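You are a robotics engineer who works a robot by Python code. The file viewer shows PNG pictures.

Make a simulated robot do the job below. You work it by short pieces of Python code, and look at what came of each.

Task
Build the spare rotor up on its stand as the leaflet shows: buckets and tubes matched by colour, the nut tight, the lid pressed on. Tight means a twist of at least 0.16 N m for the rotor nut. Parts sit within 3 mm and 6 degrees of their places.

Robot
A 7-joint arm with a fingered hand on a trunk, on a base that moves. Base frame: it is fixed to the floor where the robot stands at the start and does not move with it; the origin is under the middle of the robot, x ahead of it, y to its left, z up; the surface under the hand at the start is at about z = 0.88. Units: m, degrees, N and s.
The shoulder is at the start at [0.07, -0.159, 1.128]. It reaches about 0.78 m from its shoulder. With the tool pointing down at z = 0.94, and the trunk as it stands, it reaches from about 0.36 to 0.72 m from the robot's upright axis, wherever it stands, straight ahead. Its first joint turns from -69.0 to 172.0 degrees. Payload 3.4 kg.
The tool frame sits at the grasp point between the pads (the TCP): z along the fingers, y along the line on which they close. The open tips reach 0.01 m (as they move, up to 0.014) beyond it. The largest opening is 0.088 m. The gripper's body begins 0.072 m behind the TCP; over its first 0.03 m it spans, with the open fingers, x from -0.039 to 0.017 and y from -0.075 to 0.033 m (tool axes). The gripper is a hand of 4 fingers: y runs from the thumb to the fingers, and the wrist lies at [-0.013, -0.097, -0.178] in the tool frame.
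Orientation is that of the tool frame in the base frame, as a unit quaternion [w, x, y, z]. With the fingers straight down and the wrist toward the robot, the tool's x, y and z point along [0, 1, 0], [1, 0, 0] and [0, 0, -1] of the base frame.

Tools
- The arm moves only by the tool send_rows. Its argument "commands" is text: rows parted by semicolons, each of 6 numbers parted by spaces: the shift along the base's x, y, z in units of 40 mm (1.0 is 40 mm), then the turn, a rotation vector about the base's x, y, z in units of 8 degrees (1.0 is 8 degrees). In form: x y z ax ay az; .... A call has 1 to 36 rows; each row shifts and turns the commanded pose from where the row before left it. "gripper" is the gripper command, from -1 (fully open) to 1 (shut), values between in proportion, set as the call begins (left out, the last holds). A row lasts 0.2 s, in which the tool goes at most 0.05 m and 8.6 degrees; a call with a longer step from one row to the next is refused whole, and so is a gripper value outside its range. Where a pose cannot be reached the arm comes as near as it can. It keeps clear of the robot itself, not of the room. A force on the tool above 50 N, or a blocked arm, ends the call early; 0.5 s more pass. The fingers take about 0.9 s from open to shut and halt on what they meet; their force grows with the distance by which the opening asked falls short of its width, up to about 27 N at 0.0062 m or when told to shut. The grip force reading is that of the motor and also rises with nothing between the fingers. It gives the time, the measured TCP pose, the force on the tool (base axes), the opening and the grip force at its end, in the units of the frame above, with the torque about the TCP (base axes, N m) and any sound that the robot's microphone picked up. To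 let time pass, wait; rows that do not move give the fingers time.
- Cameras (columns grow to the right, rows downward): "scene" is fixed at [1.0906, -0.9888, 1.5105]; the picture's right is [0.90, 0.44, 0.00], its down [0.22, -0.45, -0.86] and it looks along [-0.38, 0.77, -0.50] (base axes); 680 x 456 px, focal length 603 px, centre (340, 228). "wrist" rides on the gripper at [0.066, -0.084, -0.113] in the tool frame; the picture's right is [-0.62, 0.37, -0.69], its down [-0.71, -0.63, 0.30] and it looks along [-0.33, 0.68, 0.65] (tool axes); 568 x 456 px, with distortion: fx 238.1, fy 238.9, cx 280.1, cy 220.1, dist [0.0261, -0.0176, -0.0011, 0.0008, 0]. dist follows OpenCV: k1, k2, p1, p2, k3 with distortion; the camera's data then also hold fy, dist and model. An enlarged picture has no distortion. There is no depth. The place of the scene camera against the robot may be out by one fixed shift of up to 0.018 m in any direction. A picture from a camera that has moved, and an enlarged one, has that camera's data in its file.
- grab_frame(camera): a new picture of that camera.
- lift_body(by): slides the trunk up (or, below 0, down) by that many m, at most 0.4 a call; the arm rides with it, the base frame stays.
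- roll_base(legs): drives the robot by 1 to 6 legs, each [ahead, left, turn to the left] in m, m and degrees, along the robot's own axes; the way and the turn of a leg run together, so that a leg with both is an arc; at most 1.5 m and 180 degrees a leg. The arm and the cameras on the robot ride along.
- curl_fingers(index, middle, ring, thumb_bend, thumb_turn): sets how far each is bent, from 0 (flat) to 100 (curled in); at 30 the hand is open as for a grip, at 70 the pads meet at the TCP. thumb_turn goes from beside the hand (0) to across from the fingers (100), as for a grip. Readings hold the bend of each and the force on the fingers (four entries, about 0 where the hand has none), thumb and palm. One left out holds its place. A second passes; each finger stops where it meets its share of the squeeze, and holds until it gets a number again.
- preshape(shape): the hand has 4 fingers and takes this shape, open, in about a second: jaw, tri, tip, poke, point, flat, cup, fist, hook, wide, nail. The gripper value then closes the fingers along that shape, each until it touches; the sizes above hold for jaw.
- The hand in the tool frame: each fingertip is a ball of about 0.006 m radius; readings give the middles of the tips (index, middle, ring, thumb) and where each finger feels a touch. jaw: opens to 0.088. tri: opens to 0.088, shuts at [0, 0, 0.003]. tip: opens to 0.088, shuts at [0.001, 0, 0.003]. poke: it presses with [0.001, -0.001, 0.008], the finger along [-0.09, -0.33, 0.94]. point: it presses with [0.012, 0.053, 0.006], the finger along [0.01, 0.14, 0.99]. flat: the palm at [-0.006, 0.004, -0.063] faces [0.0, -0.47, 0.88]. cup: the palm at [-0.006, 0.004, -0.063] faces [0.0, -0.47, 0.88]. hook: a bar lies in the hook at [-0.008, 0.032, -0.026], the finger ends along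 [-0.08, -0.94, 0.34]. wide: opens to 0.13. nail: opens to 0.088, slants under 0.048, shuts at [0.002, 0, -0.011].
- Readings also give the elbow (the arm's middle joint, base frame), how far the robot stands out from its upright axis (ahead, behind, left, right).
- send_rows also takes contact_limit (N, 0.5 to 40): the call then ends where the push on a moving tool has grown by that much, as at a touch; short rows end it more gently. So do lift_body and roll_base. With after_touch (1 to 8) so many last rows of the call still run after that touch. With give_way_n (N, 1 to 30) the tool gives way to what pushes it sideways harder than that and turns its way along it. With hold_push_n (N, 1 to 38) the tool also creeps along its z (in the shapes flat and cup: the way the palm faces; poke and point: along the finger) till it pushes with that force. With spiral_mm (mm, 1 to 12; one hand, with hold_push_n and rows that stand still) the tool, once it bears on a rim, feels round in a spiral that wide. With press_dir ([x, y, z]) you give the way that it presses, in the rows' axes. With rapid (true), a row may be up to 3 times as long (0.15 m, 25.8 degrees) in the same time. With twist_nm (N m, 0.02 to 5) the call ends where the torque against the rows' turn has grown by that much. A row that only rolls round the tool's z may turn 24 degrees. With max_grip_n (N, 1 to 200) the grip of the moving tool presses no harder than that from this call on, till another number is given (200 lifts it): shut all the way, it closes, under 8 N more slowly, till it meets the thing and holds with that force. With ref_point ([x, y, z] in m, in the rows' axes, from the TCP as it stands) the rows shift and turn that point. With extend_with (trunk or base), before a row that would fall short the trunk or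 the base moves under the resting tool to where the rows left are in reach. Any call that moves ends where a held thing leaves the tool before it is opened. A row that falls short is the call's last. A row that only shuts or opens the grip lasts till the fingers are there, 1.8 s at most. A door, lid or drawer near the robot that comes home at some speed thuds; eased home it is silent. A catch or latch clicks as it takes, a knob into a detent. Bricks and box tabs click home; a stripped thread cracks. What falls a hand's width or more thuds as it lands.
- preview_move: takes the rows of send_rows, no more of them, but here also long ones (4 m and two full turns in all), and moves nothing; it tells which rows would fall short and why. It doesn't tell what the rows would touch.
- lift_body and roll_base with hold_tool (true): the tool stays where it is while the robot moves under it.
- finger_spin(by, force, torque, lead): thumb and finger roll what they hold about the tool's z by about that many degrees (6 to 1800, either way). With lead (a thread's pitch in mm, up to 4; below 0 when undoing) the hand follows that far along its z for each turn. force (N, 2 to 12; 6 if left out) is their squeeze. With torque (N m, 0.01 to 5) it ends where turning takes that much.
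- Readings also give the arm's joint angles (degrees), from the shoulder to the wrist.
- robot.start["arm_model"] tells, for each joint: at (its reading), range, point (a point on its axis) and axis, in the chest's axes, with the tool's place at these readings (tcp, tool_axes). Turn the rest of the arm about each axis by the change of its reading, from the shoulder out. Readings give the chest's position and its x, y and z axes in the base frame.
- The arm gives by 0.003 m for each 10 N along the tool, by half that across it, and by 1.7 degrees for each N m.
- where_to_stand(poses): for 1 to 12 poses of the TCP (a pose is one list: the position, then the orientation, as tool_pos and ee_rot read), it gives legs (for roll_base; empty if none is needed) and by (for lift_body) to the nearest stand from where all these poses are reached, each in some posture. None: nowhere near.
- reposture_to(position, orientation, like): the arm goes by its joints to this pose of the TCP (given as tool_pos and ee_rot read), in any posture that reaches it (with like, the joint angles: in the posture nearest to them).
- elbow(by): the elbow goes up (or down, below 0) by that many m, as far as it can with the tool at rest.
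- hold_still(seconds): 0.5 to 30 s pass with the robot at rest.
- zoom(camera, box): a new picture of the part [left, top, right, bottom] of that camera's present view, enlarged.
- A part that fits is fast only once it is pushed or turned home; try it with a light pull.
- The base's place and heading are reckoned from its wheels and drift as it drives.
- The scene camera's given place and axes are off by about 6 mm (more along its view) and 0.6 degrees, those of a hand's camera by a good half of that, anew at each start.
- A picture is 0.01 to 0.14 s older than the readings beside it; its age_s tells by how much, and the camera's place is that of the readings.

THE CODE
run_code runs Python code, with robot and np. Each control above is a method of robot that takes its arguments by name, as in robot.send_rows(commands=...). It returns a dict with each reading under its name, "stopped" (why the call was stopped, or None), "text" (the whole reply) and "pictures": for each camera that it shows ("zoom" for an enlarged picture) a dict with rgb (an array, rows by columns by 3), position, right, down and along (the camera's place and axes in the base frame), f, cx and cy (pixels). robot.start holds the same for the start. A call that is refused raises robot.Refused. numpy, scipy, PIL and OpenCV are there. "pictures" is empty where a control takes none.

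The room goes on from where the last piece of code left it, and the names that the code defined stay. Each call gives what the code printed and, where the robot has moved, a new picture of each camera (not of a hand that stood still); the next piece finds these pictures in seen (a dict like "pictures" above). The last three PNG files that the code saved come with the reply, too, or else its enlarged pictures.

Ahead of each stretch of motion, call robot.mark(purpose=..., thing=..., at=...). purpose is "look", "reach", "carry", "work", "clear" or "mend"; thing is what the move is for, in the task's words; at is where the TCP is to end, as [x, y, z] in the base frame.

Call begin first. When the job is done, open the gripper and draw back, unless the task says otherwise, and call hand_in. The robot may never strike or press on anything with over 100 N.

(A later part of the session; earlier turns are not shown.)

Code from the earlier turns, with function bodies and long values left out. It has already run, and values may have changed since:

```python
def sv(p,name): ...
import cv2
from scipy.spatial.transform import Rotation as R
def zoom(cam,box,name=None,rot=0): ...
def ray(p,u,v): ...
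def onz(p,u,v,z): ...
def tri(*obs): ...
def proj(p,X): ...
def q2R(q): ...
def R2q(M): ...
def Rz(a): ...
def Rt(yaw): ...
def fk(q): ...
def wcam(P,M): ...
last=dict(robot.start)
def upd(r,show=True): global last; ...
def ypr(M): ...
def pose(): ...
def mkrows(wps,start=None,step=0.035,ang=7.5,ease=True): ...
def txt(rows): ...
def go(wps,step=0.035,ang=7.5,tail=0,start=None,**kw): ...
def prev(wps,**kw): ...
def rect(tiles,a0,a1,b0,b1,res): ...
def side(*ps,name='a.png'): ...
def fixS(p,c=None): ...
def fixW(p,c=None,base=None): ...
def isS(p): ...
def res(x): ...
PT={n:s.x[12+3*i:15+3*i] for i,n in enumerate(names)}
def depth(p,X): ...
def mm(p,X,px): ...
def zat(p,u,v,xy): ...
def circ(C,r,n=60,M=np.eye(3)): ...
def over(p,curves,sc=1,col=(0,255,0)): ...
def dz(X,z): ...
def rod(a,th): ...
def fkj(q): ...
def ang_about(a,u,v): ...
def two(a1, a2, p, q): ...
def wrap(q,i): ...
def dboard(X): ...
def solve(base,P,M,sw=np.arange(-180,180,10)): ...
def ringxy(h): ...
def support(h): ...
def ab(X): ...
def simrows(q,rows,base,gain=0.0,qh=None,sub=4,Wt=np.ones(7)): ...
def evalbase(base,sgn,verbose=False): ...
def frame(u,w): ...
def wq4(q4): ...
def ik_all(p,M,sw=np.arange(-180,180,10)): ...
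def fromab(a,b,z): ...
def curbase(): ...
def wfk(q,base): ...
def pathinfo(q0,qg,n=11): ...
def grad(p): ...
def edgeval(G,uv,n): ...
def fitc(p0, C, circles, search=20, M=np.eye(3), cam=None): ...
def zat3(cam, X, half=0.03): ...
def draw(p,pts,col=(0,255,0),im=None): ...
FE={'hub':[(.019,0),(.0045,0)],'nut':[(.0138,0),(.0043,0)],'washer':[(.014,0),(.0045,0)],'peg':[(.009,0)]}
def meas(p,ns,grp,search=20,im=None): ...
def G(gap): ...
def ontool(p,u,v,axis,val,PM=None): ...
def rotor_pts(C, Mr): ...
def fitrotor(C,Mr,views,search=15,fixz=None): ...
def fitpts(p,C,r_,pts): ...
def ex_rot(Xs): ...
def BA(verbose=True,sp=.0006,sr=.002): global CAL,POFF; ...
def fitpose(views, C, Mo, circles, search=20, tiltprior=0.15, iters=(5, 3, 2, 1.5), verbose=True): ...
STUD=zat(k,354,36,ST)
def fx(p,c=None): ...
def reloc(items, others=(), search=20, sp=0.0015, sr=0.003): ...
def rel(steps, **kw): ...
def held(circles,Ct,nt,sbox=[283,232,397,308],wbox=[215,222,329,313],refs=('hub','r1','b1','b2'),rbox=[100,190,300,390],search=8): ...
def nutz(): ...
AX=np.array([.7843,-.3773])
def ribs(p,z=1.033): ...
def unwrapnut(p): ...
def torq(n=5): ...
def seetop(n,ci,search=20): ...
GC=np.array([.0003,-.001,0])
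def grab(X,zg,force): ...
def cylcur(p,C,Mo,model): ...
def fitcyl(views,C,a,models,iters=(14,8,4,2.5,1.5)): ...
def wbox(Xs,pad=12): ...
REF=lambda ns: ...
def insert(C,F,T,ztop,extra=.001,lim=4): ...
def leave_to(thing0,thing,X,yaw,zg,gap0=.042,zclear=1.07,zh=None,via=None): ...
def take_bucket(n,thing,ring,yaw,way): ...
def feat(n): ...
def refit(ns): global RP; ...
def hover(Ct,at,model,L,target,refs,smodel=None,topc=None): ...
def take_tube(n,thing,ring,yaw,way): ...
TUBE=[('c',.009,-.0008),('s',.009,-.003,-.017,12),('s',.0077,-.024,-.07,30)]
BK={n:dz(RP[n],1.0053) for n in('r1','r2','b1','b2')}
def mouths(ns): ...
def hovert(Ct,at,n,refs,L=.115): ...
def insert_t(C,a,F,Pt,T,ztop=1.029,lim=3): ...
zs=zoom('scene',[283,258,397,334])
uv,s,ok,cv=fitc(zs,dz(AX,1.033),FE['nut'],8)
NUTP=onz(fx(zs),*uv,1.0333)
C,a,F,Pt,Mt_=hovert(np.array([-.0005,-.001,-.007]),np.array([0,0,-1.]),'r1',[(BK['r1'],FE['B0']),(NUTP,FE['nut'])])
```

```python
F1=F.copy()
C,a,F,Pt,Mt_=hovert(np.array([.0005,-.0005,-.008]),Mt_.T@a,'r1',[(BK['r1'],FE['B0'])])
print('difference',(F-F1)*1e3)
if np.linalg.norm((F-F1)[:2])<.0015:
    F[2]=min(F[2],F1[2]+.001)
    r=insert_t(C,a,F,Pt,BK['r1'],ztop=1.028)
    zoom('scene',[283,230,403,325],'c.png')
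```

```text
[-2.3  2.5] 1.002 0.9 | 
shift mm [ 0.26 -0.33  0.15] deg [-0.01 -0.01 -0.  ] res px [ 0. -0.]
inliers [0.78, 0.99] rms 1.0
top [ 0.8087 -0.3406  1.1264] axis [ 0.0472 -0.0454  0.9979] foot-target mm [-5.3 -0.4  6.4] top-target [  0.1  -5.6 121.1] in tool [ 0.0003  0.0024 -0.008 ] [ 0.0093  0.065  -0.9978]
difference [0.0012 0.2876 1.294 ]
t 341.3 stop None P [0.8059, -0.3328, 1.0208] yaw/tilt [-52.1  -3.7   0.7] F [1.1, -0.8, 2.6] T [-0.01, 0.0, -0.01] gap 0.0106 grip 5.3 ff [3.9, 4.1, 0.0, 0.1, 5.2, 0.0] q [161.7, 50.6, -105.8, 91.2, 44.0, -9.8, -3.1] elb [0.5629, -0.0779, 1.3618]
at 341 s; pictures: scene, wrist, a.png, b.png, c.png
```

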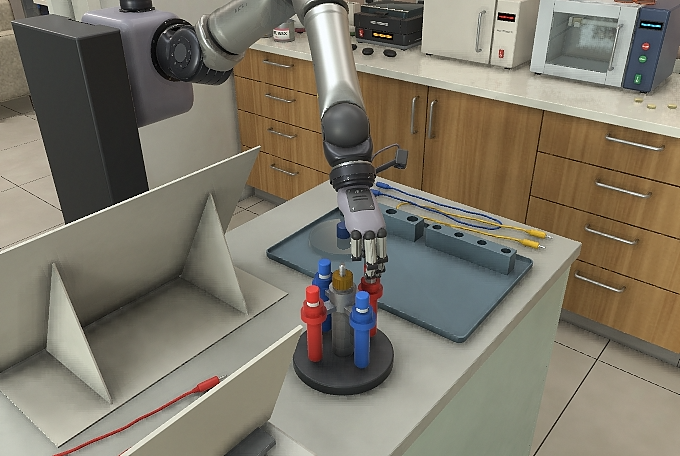

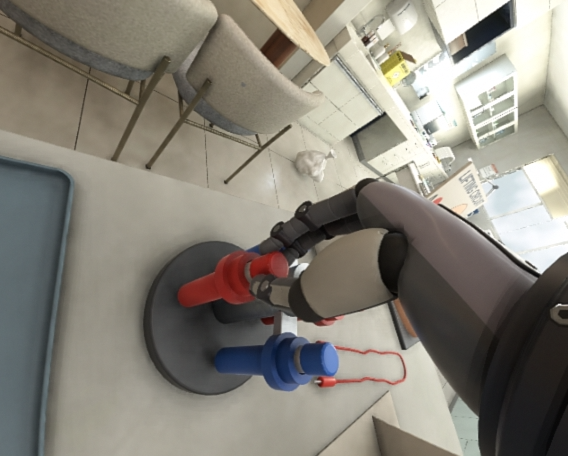

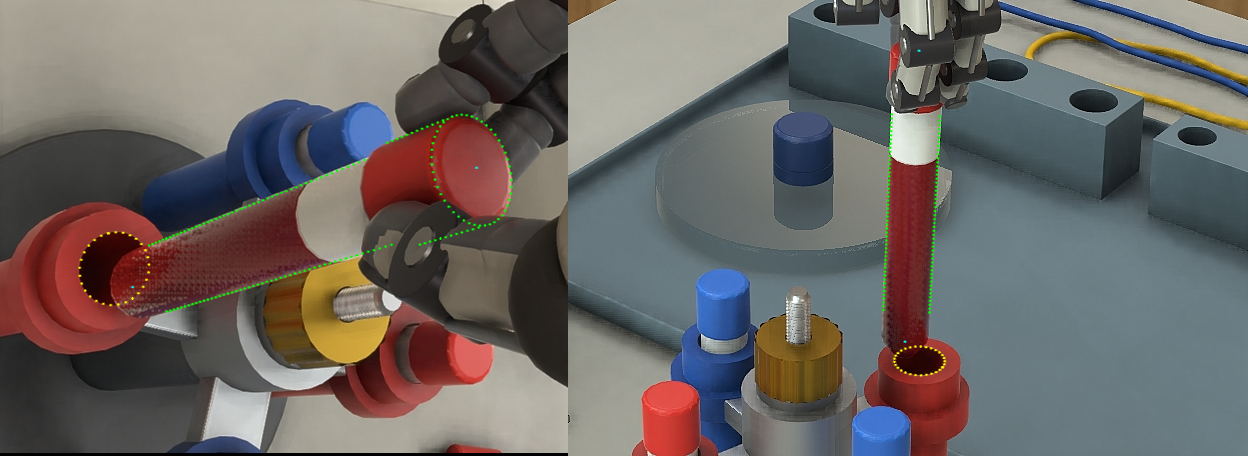

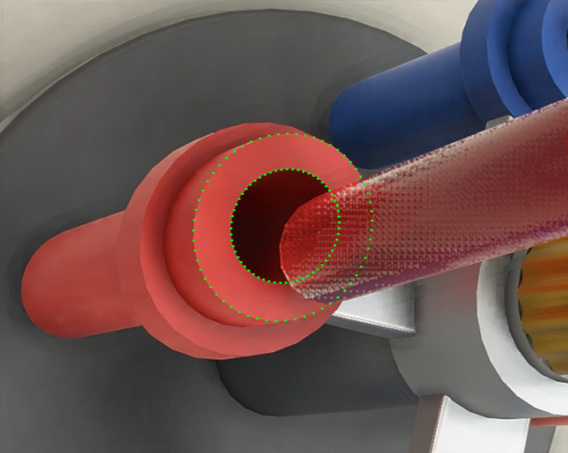

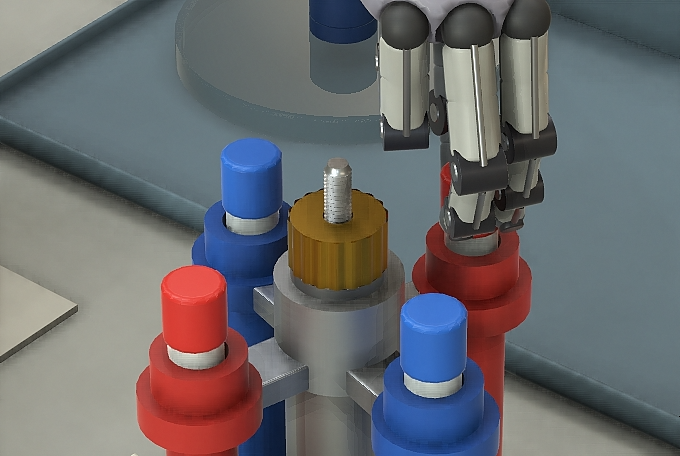

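```python
leave_to('red tube','lid',PT['knob'],-78,.914,gap0=.036,zclear=1.07,zh=.948)
zs=zoom('scene',[275,250,405,337]);im=zs['rgb'].copy()
for n in('r1','r2','b1','b2'):
    Ctop,a_,ims=fitcyl([zs],dz(BK[n],1.03),np.array([0,0,1.]),[TUBE[:2]],iters=(8,5,3,2));print(n,'tube top z',zat(fx(zs),*proj(fx(zs),Ctop),BK[n]))
KNOB=[('c',.0122,0),('c',.014,-.002),('s',.014,-.003,-.02,16)]
za=zoom('wrist',wbox([circ(PT['knob'],.016),circ(dz(PT['knob'],.897),.016)]));zk=zat3('scene',dz(PT['knob'],.905),.04)
C,a,ims=fitcyl([za,zk],PT['knob'],np.array([0,0,1.]),[KNOB,KNOB],iters=(8,5,3,2));print(C,a,(C-PT['knob'])*1e3);side(*ims,name='a.png');side(zs,name='b.png')
```

```text
t 342.6 stop None P [0.8059, -0.3326, 1.0216] yaw/tilt [-52.1  -3.6   0.7] F [0.1, -1.0, -0.9] T [0.03, 0.01, -0.03] gap 0.0345 grip 0.1 ff [0.1, 0.0, 0.0, 0.1, 0.0, 0.0] q [161.7, 50.6, -105.7, 91.3, 44.0, -9.8, -3.1] elb [0.5629, -0.0779, 1.3618]
t 346.7 stop None P [0.6335, -0.0775, 0.948] yaw/tilt [-78.2   0.1  -0.2] F [-0.4, 0.7, 0.2] T [0.03, -0.02, 0.0] gap 0.0355 grip 0.0 ff [0.1, 0.0, 0.1, 0.0, 0.0, 0.1] q [107.2, 2.7, -63.5, 128.7, 58.0, -29.3, 54.2] elb [0.4212, 0.1854, 1.2847]
inliers [0.94] rms 0.5
r1 tube top z [ 0.8081 -0.3352  1.0298]
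inliers [0.94] rms 0.65
r2 tube top z [ 0.761  -0.4189  1.0291]
inliers [0.96] rms 0.59
b1 tube top z [ 0.7426 -0.3528  1.0282]
inliers [0.9] rms 0.66
b2 tube top z [ 0.826  -0.4004  1.0289]
inliers [0.43, 0.77] rms 1.82
[ 0.6335 -0.0759  0.9217] [0.0071 0.047  0.9989] [ 0.3551 -0.052   1.5658]
at 347 s; pictures: scene, wrist, a.png, b.png
```

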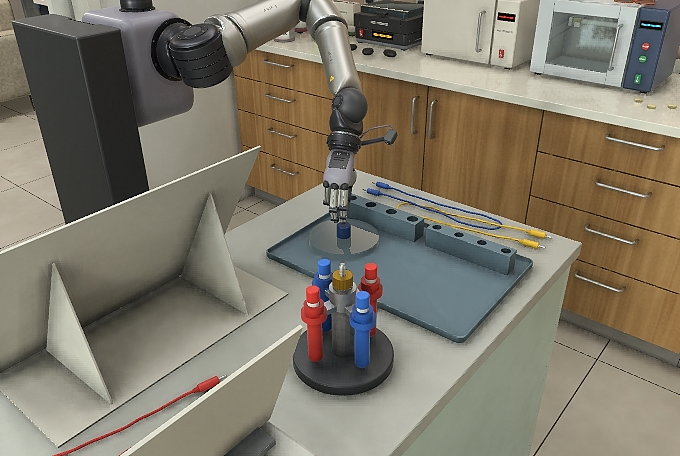

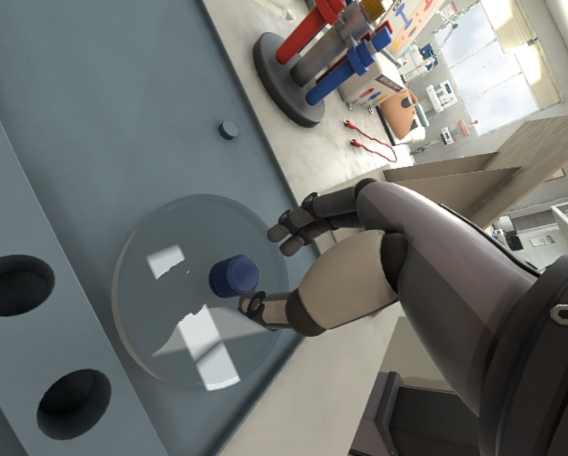

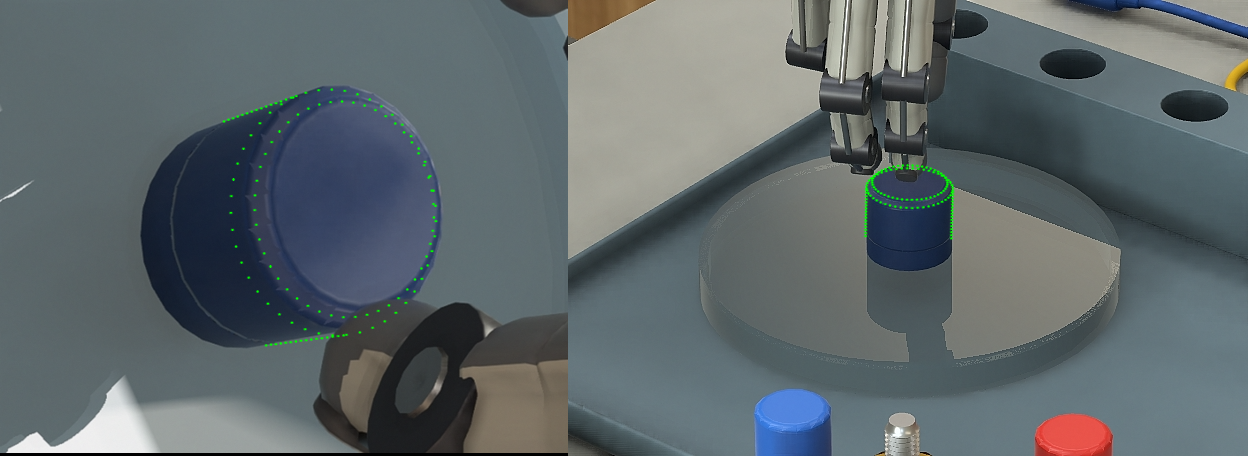

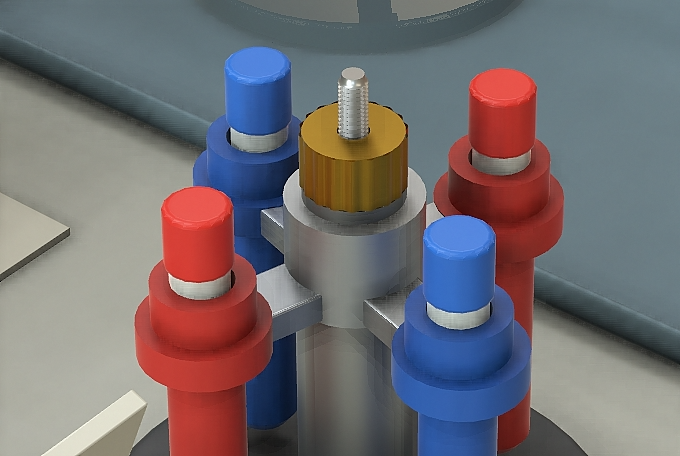

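```python
zl=zoom('wrist',[90,180,350,400])
K0=np.array([.6334,-.0759,.9215])
def lidcurves(C,Mo=np.eye(3)):
    a=Mo[:,2];return [circ(C,.0115,M=Mo),circ(C-a*.002,.014,M=Mo),circ(C-a*.018,.014,M=Mo),circ(C-a*.0245,.014,M=Mo),circ(C-a*.0245,.069,120,M=Mo),circ(C-a*.0365,.069,120,M=Mo)]
side(over(fx(za),lidcurves(K0),2),name='a.png');side(over(fx(zk),lidcurves(K0),2),name='b.png');side(over(fx(zl),lidcurves(K0),2),name='c.png')
```

```text
at 347 s; pictures: a.png, b.png, c.png
```

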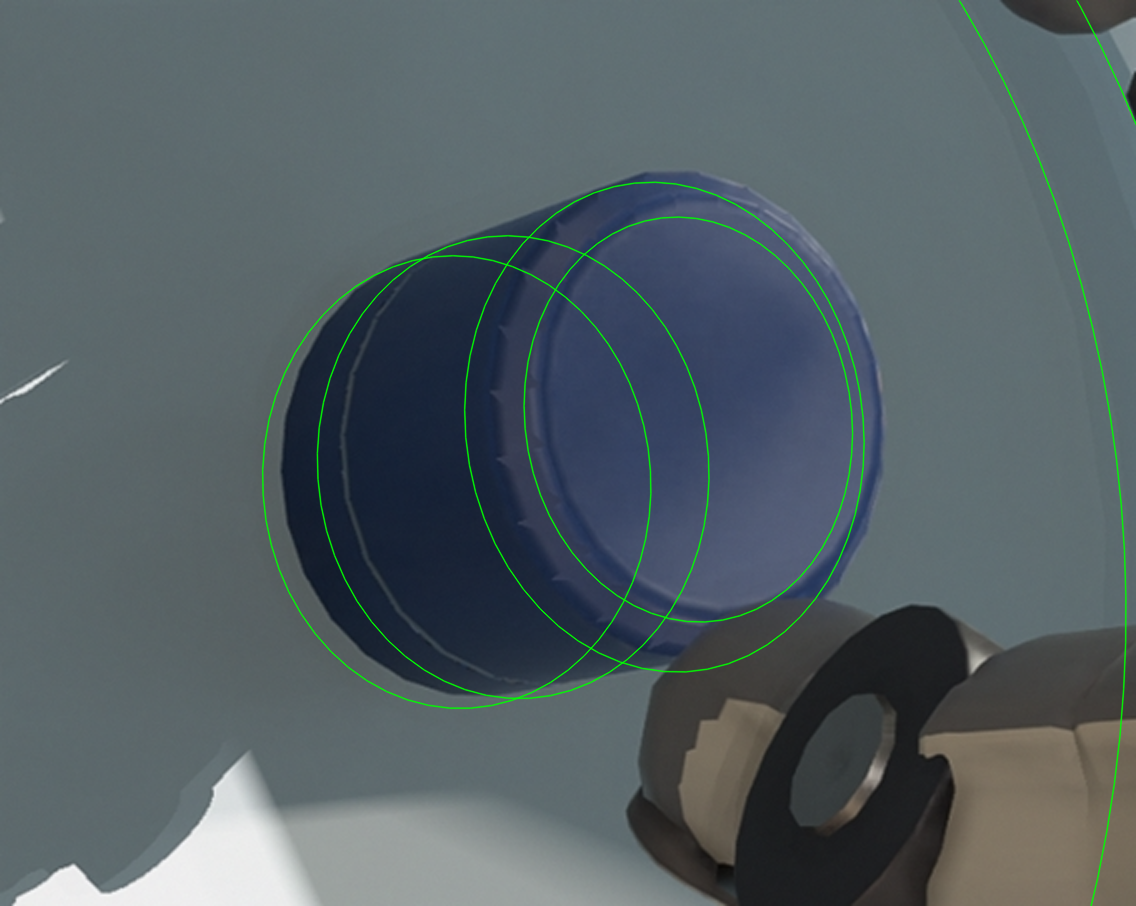

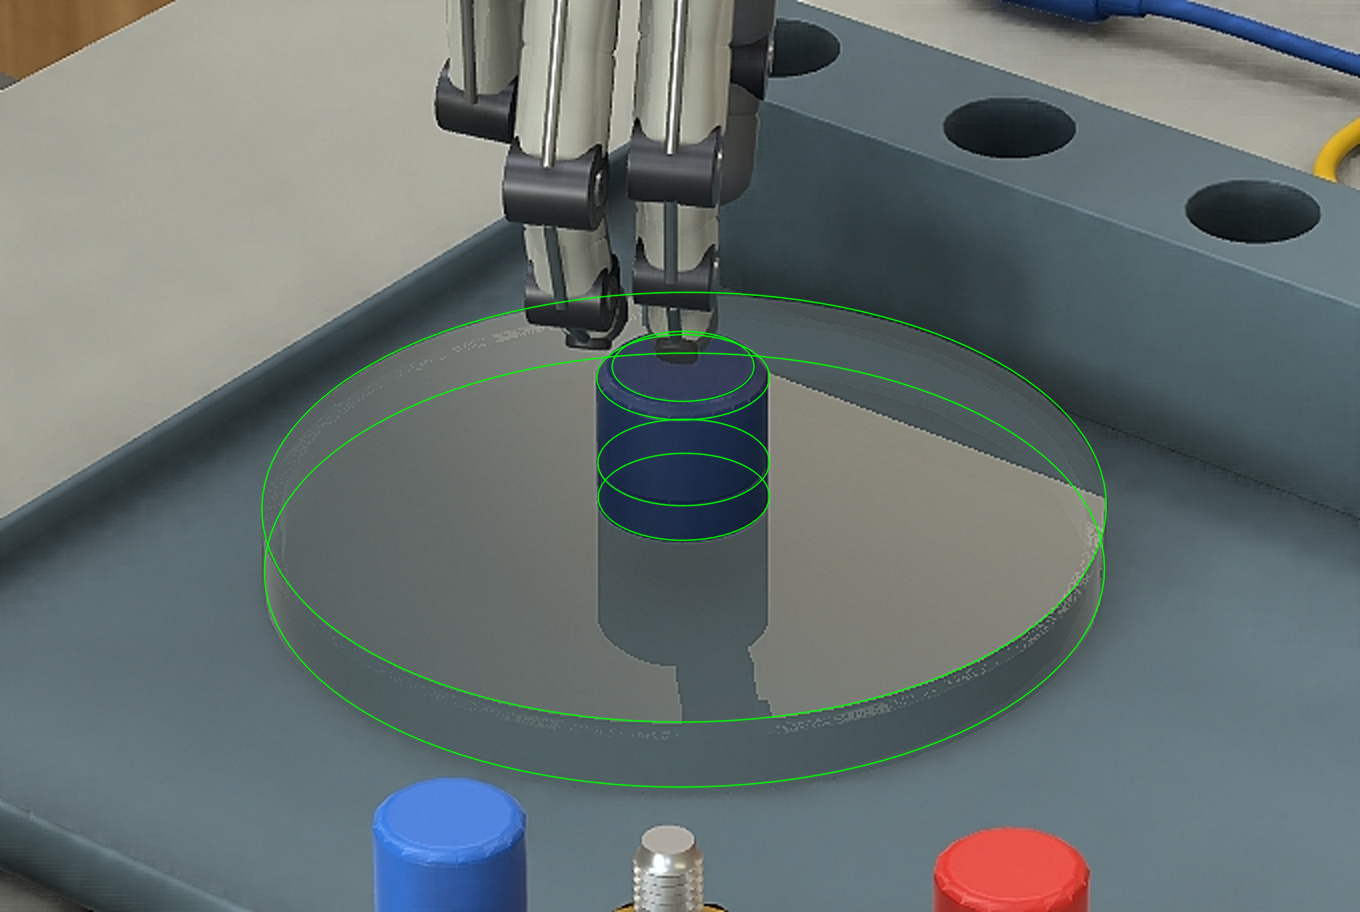

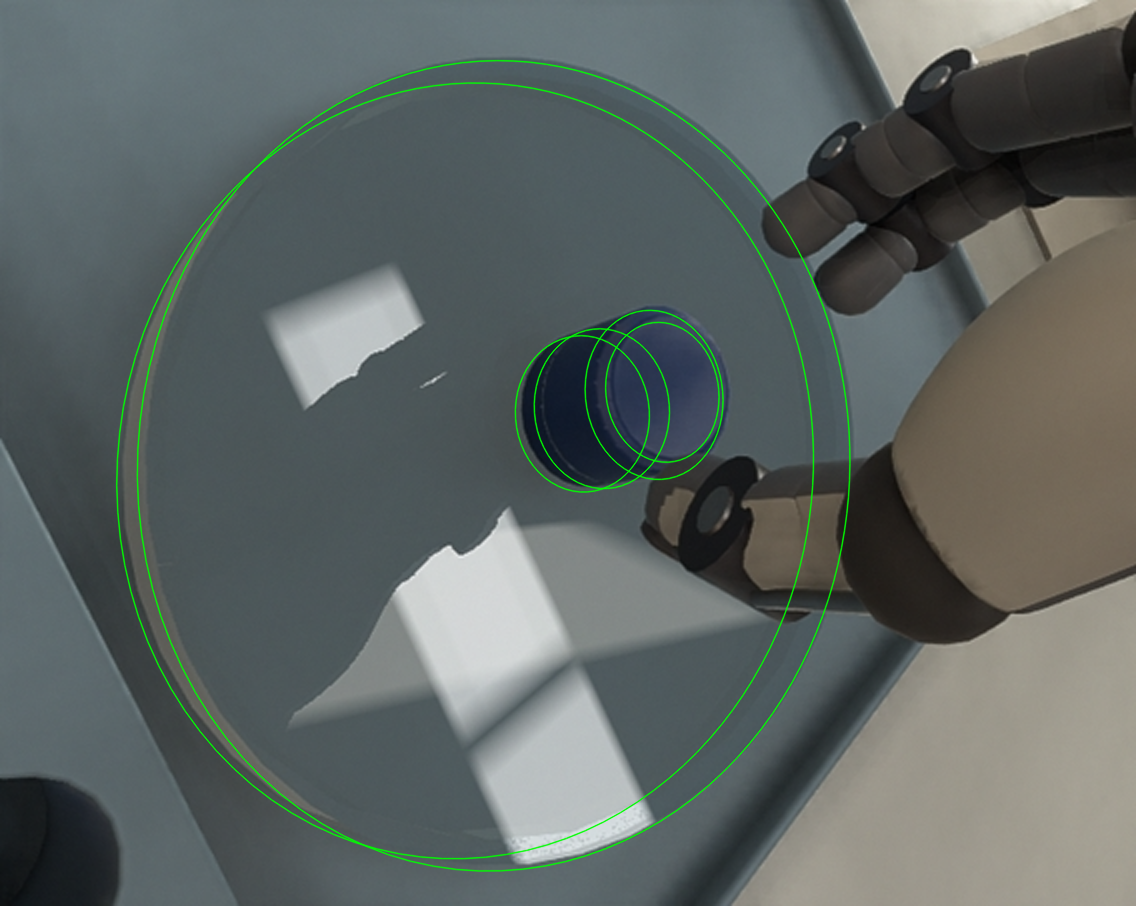

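```python
KNOB=[('c',.014,-.0245),('c',.014,-.0175),('c',.0135,-.0008),('s',.014,-.003,-.023,16)]
X=np.array([.6333,-.0772,.9215]);P,M=pose();Pg=dz(X-M@GC,.9135)
rel([((Pg-P)*[.5,.5,.2],1),((Pg-P)*[.5,.5,.35],1),((Pg-P)*[0,0,.3],1),((Pg-P)*[0,0,.15],1)],gripper=G(.046))
r=upd(robot.send_rows(commands='0 0 0 0 0 0',gripper=1,max_grip_n=16));print(r['fingertips'])
P,M=pose();zk=zat3('scene',dz(X,.905),.04);za=zoom('wrist',[205,212,335,316])
side(over(fx(za),lidcurves(X)),over(fx(zk),lidcurves(K0)),name='c.png')
assert last['finger_gap']>.012
Ct=np.array([.0005,-.001,P[2]-.9215]);MS=Rt(-78);Pg=np.r_[STUD[:2],STUD[2]+.0365+.004]-MS@Ct;print(Ct,Pg)
robot.mark(purpose='carry',thing='lid',at=[float(STUD[0]),float(STUD[1]),1.06])
wps=[(P+[0,-.002,.05],M,.018),((.665,-.14,1.06),MS,.03),((.72,-.25,1.102),MS,.03),(Pg+[-.004,.008,.014],MS,.025),(Pg,MS,.012)]
prev(wps);r=go(wps,tail=1);print(r['fingertips'])
```

```text
t 348.0 stop None P [0.6335, -0.0784, 0.9137] yaw/tilt [-78.2   0.1  -0.2] F [-0.1, -0.6, -0.4] T [-0.01, 0.0, 0.02] gap 0.0448 grip 0.1 ff [0.0, 0.0, 0.1, 0.1, 0.0, 0.1] q [104.1, 6.1, -57.8, 125.9, 61.1, -25.2, 55.2] elb [0.4359, 0.1816, 1.2653]
t 349.9 stop None P [0.6337, -0.0784, 0.9134] yaw/tilt [-78.2   0.1  -0.2] F [0.8, -0.2, -0.3] T [0.05, 0.02, -0.01] gap 0.0191 grip 16.3 ff [8.1, 7.6, 0.1, 0.0, 14.5, 0.1] q [104.1, 6.2, -57.8, 125.9, 61.1, -25.2, 55.2] elb [0.4359, 0.1816, 1.2653]
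[[0.0067, 0.0153, 0.003], [-0.0076, 0.0148, 0.0026], [-0.0206, -0.0064, -0.0507], [0.0003, -0.018, 0.002]]
[ 0.0005 -0.001  -0.0081] [ 0.7841 -0.3785  1.0837]
every row is in reach
fingertips at the last pose, as now bent (base frame): [[0.794, -0.39, 1.081], [0.78, -0.393, 1.081], [0.762, -0.376, 1.135], [0.78, -0.36, 1.082]]
t 354.7 stop None P [0.7854, -0.3779, 1.0836] yaw/tilt [-77.7  -0.1  -0.1] F [-0.6, -0.7, -1.2] T [0.02, 0.0, 0.03] gap 0.019 grip 15.4 ff [8.0, 7.5, 0.0, 0.0, 14.3, 0.0] q [142.6, 56.3, -114.4, 79.1, 42.0, -40.3, 27.7] elb [0.5827, -0.051, 1.3272]
[[0.0067, 0.0153, 0.003], [-0.0076, 0.0148, 0.0026], [-0.0207, -0.0036, -0.0552], [0.0003, -0.018, 0.002]]
at 355 s; pictures: scene, wrist, c.png
```

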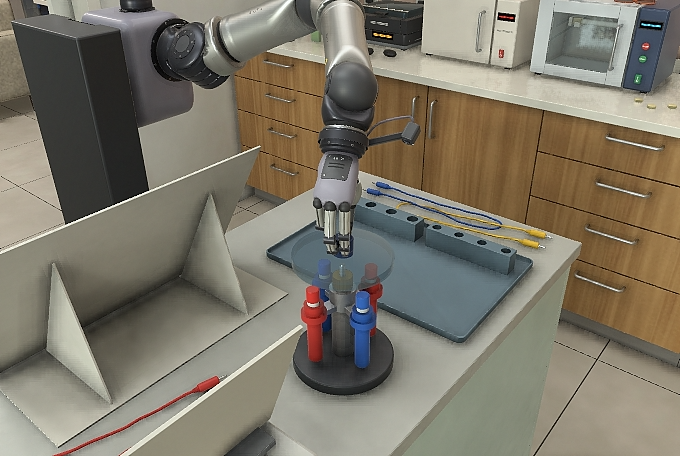

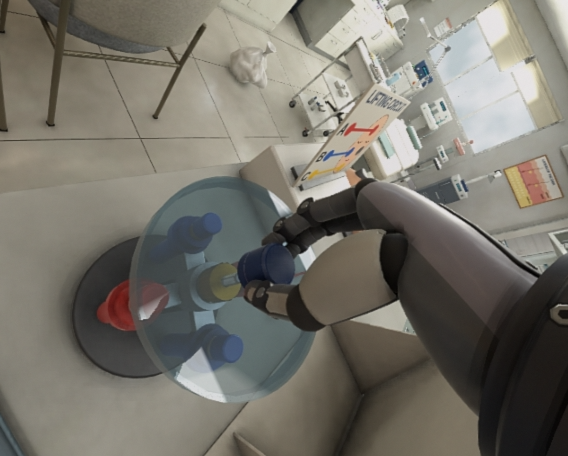

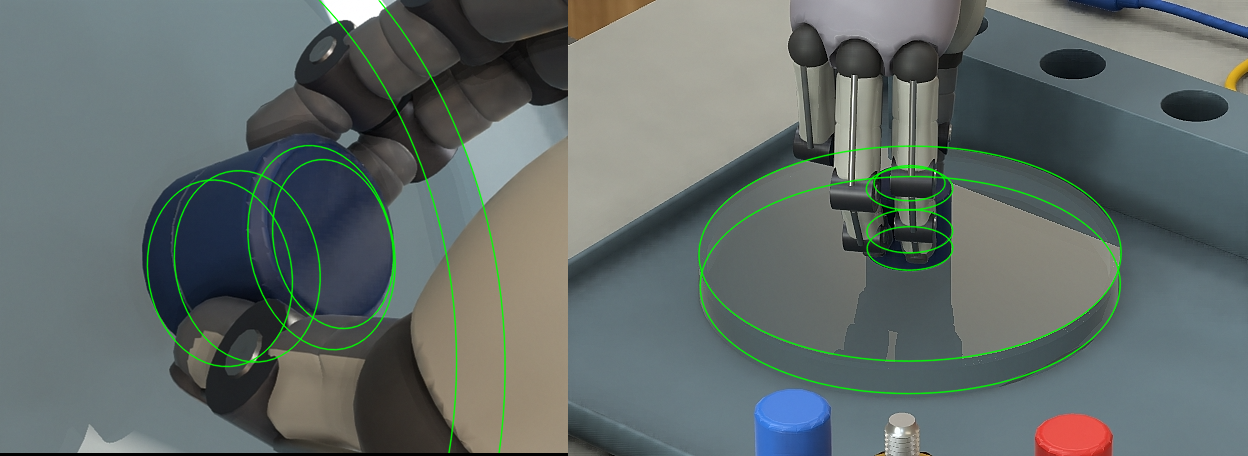

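```python
P,M=pose()
zl=zoom('wrist',[85,165,335,410]);za=zoom('wrist',[185,222,315,326]);zs=zoom('scene',[280,222,406,306])
Pt,Mt_,im0=reloc([(za,NUTP,FE['nut']),(zl,PT['disc'],FE['disc']),(zl,BK['r1'],FE['B0'])],search=8,sp=.0008)
LID=[('c',.069,-.0245),('c',.069,-.0365)]
C,a,ims=fitcyl([zl,za,zs],Pt+Mt_@Ct,np.array([0,0,1.]),[LID+LID,KNOB,LID+LID+KNOB[:1]+KNOB[3:]],iters=(10,6,4,2.5,2))
F=C-a*.0245;print('top',C,a,'socket-stud mm',(F-STUD)*1e3,'in tool',Mt_.T@(C-Pt))
Mo=R.align_vectors([a],[[0,0,1]])[0].as_matrix();cu=lidcurves(C,Mo)+[circ(STUD,.003),circ(NUTP,.0138)]
side(over(fx(za),cu,2),name='a.png');side(over(fx(zs),cu,2),name='b.png');side(over(fx(zl),cu,2),name='c.png')
```

```text
[2.  2.1] 0.988 0.67 | [-2.6  0.7] 1.01 0.43 | [-7.3 -1.9] 1.004 0.34 | 
shift mm [-0.89 -3.01 -5.33] deg [-0.01  0.19  1.02] res px [-0.3 -0.3 -0.1 -0.1  2.1  1.3]
inliers [0.5, 0.33, 0.21] rms 0.93
top [ 0.7842 -0.381   1.0865] [ 0.0179 -0.0222  0.9996] socket-stud mm [-0.5599 -3.0531 10.7196] in tool [-0.0003  0.     -0.0082]
at 355 s; pictures: a.png, b.png, c.png
```

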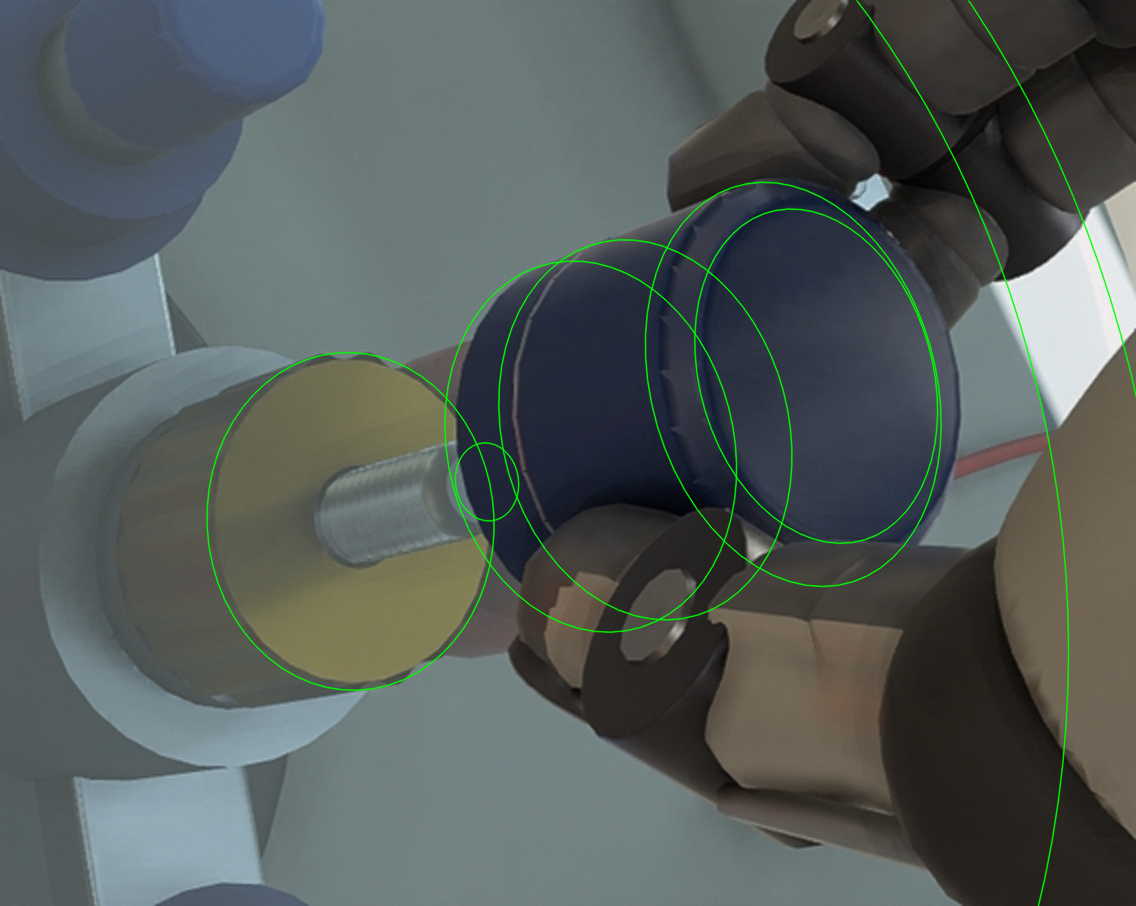

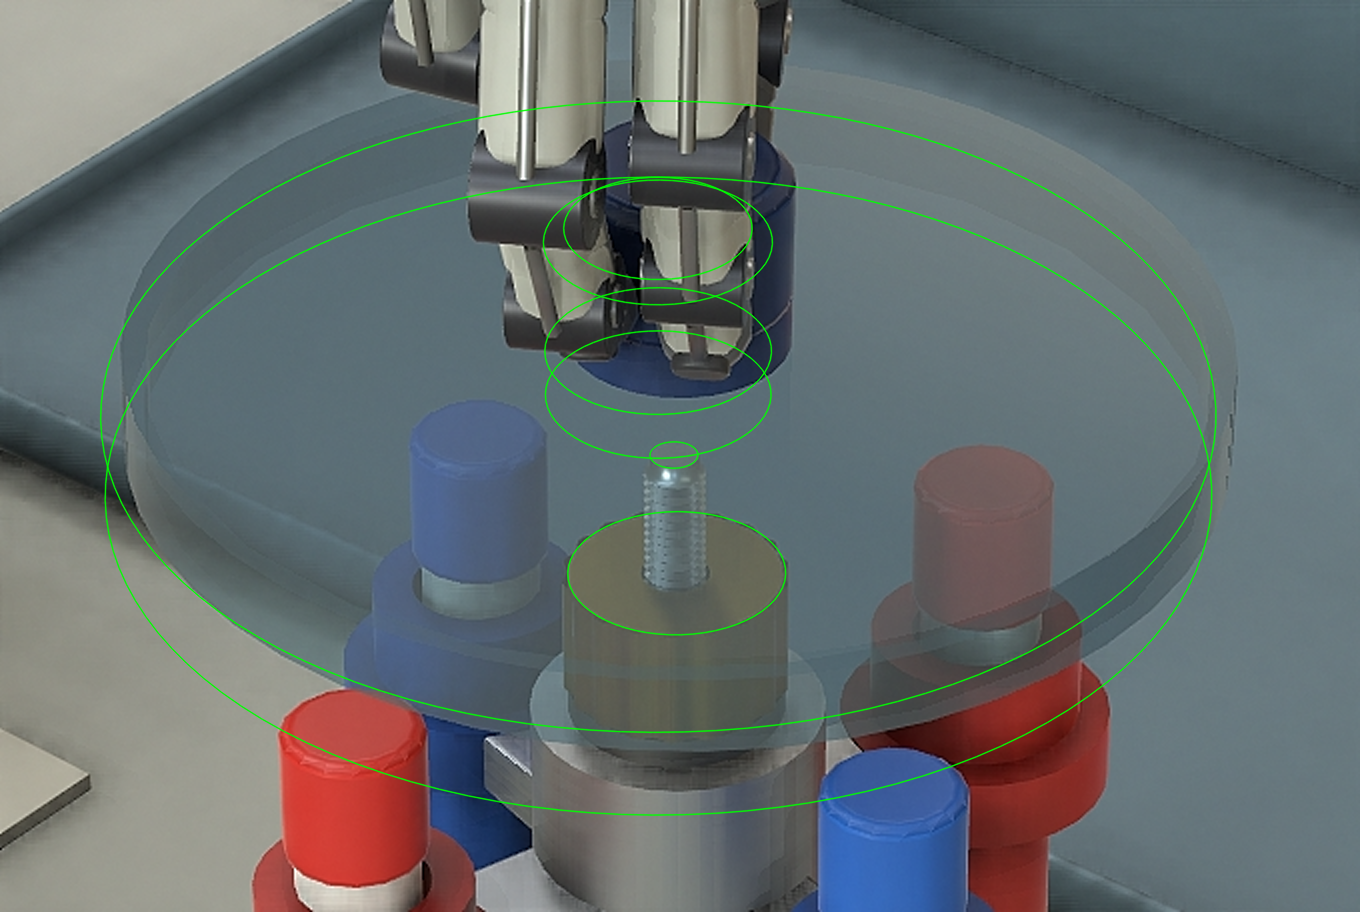

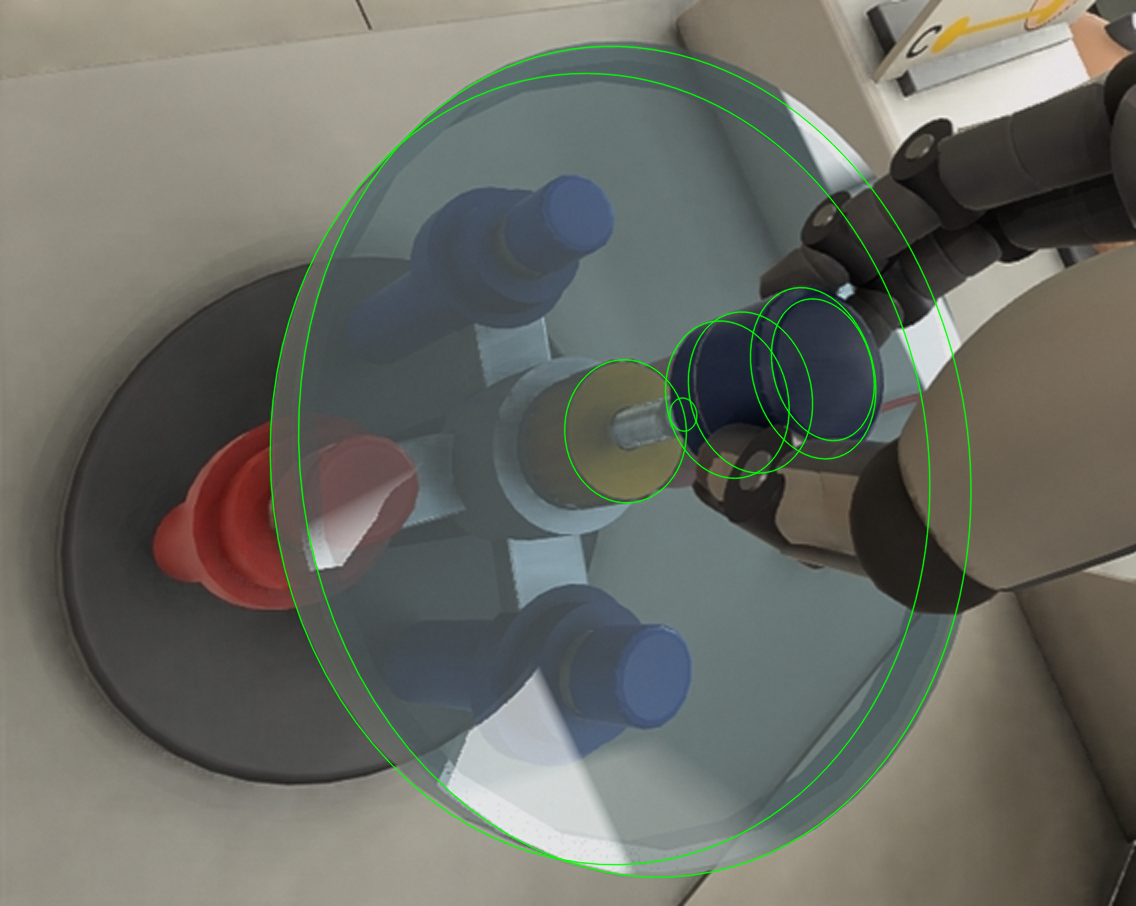

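```python
Pt,Mt_,im0=reloc([(za,NUTP,FE['nut'])],[zl],search=8,sp=.0008,sr=.0015)
C=Pt+Mt_@Ct
# start from the knob's foot circle picked in both pictures
F0,e=tri((fx(za),(456+748)/4,(262+632)/4),(fx(zs),680/2,334/2));print(F0,e,C-[0,0,.0245])
C,a,ims=fitcyl([zl,za,zs],F0+[0,0,.0245],np.array([0,0,1.]),[LID+LID,KNOB,LID+LID+KNOB[:1]+KNOB[3:]],iters=(8,5,3,2.5,2))
F=C-a*.0245;print('top',C,a,'socket-stud mm',(F-STUD)*1e3,'in tool',Mt_.T@(C-Pt))
Mo=R.align_vectors([a],[[0,0,1]])[0].as_matrix();cu=lidcurves(C,Mo)+[circ(STUD,.003),circ(NUTP,.0138)]
side(over(fx(za),cu,2),name='a.png');side(over(fx(zs),cu,2),name='b.png');side(over(fx(zl),cu,2),name='c.png')
```

```text
[2.  2.1] 0.988 0.67 | 
shift mm [ 0.48 -0.   -0.13] deg [-0. -0. -0.] res px [-0. -0.]
[ 0.785  -0.3764  1.0686] [0.0001, 0.0001] [ 0.7862 -0.3768  1.0671]
inliers [0.57, 0.48, 0.54] rms 0.91
top [ 0.7856 -0.3775  1.0931] [ 0.018  -0.0021  0.9998] socket-stud mm [ 0.8596 -0.0903 17.2942] in tool [-0.0002 -0.0004 -0.0096]
at 355 s; pictures: a.png, b.png, c.png
```

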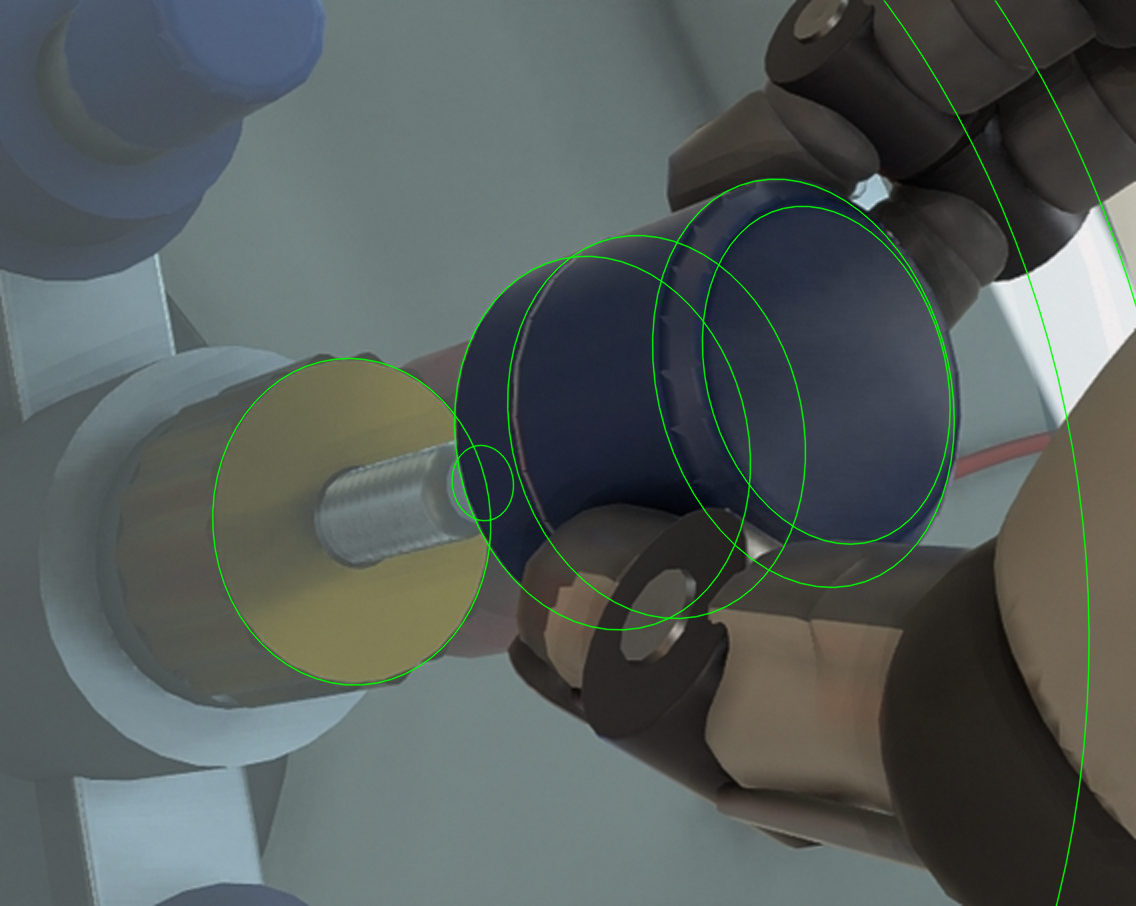

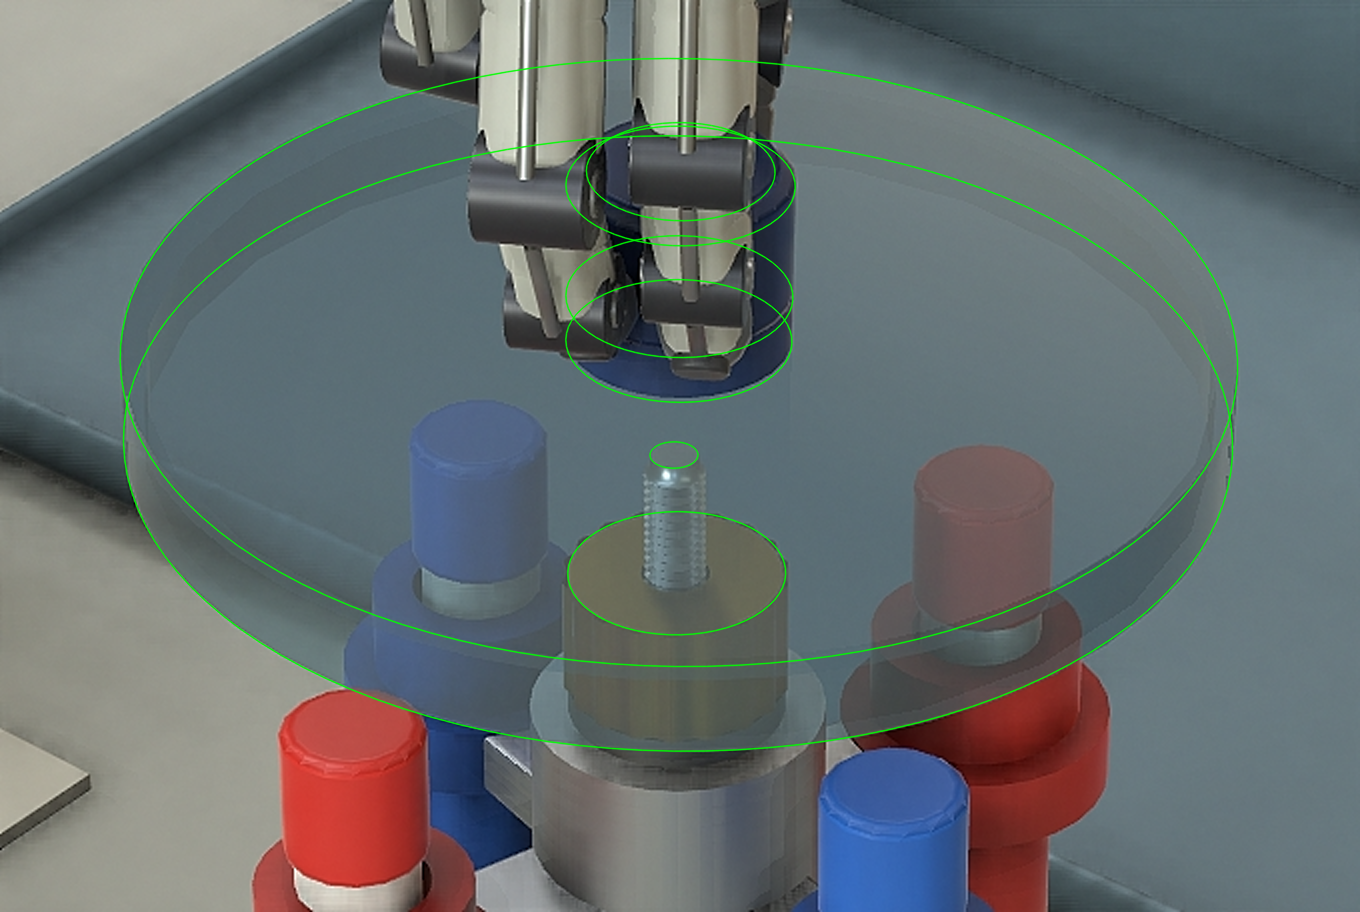

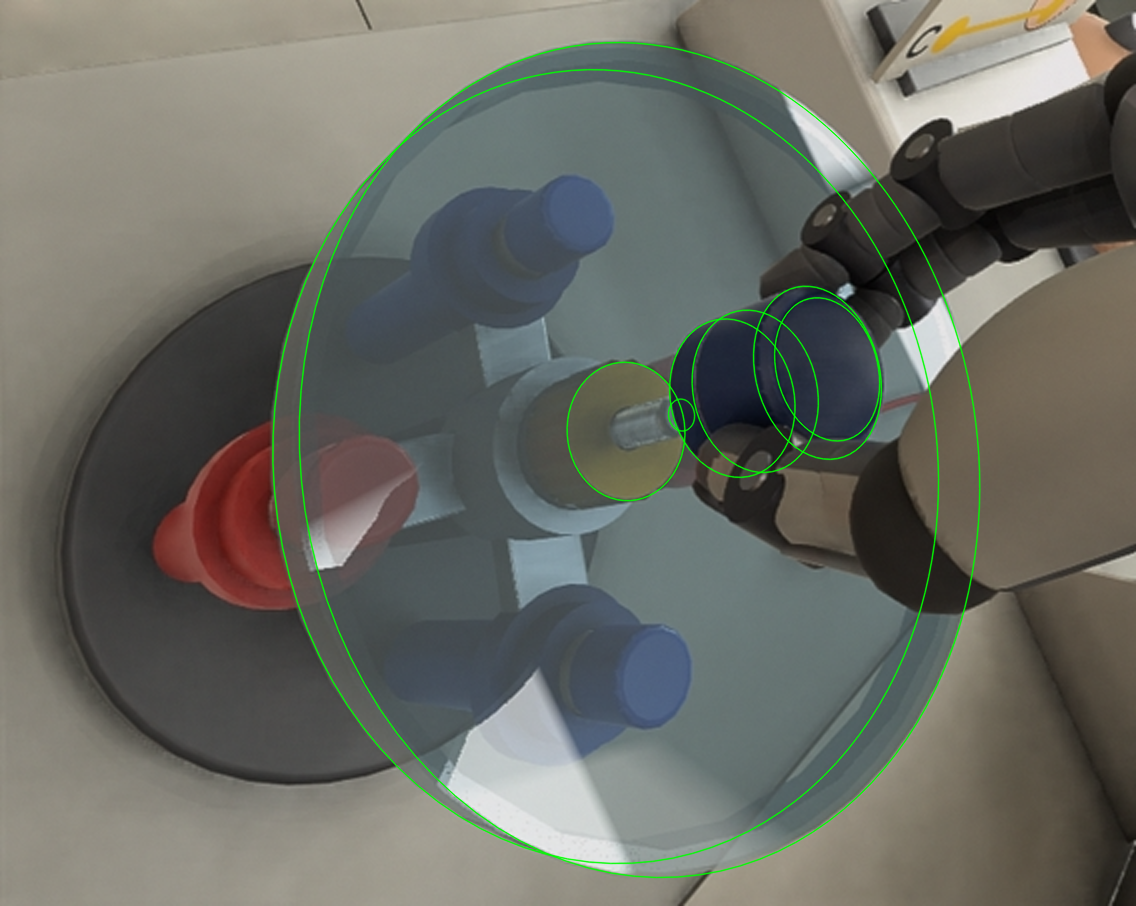

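```python
Ct=Mt_.T@(C-Pt)
rv=np.cross(a,[0,0,1.]);Q=R.from_rotvec(rv).as_matrix();Fn=np.r_[STUD[:2]+[0,.0002],F[2]-.004];s0=Fn+Q@(Pt-F)-Pt
r=rel([(s0,1,np.degrees(rv)),((0,0,-.007),2),((0,0,-.021),10)],contact_limit=4);print(r['text'][-300:],r['fingertips'])
def lidfit():
    P,M=pose()
    zl=zoom('wrist',[85,165,335,410]);za=zoom('wrist',[185,222,315,326]);zs=zoom('scene',[280,232,406,316])
    Pt,Mt_,im0=reloc([(zl,PT['disc'],FE['disc'])],[za],search=6,sp=.0008,sr=.0015)
    C,a,ims=fitcyl([zl,za,zs],Pt+Mt_@Ct,np.array([0,0,1.]),[LID+LID,KNOB,LID+LID+KNOB[:1]+KNOB[3:]],iters=(12,8,5,3,2.5,2))
    F=C-a*.0245;print('top',C,a,'foot-stud mm',(F-STUD)*1e3,'in tool',Mt_.T@(C-Pt))
    Mo=R.align_vectors([a],[[0,0,1]])[0].as_matrix();cu=lidcurves(C,Mo)+[circ(STUD,.003),circ(NUTP,.0138)]
    side(over(fx(za),cu),over(fx(zs),cu),name='a.png');side(cv2.resize(zs['rgb'],None,fx=2,fy=2,interpolation=cv2.INTER_CUBIC),name='b.png');return C,a
C,a=lidfit()
```

```text
t 356.9 stop stopped in row 8: the force on the tool changed by as much as was asked; the commanded pose now lies on the row's line, as far along as the tool got P [0.783, -0.3763, 1.07] yaw/tilt [-77.7  -0.5   1. ] F [-0.1, -0.3, 1.7] T [0.02, -0.01, 0.01] gap 0.018 grip 16.4 ff [8.2, 5.6, 0.0, 0.0, 14.7, 0.0] q [142.5, 56.3, -112.2, 81.4, 42.6, -36.7, 27.6] elb [0.5854, -0.0527, 1.3248]
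 0.23, 0.265, 0.704]
chest position: [0.1582, -0.1051, 1.2115]
chest axes: [[0.2101, 0.9777, 0.0004], [-0.9777, 0.2101, 0.002], [0.0019, -0.0008, 1.0]]
stopped in row 8: the force on the tool changed by as much as was asked; the commanded pose now lies on the row's line, as far along as the tool got [[0.0075, 0.015, 0.0041], [-0.0084, 0.0135, 0.0045], [-0.0205, -0.0025, -0.0552], [0.0008, -0.0183, 0.0017]]
[-5.   0.4] 0.993 0.46 | 
shift mm [-1.41 -1.81  0.59] deg [-0.04  0.04 -0.  ] res px [0.2 0. ]
inliers [0.26, 0.51, 0.28] rms 1.01
top [ 0.782  -0.3767  1.0779] [0.0175 0.0183 0.9997] foot-stud mm [-2.7667  0.2664  2.1921] in tool [ 0.0008 -0.0013 -0.0074]
at 357 s; pictures: scene, wrist, a.png, b.png
```

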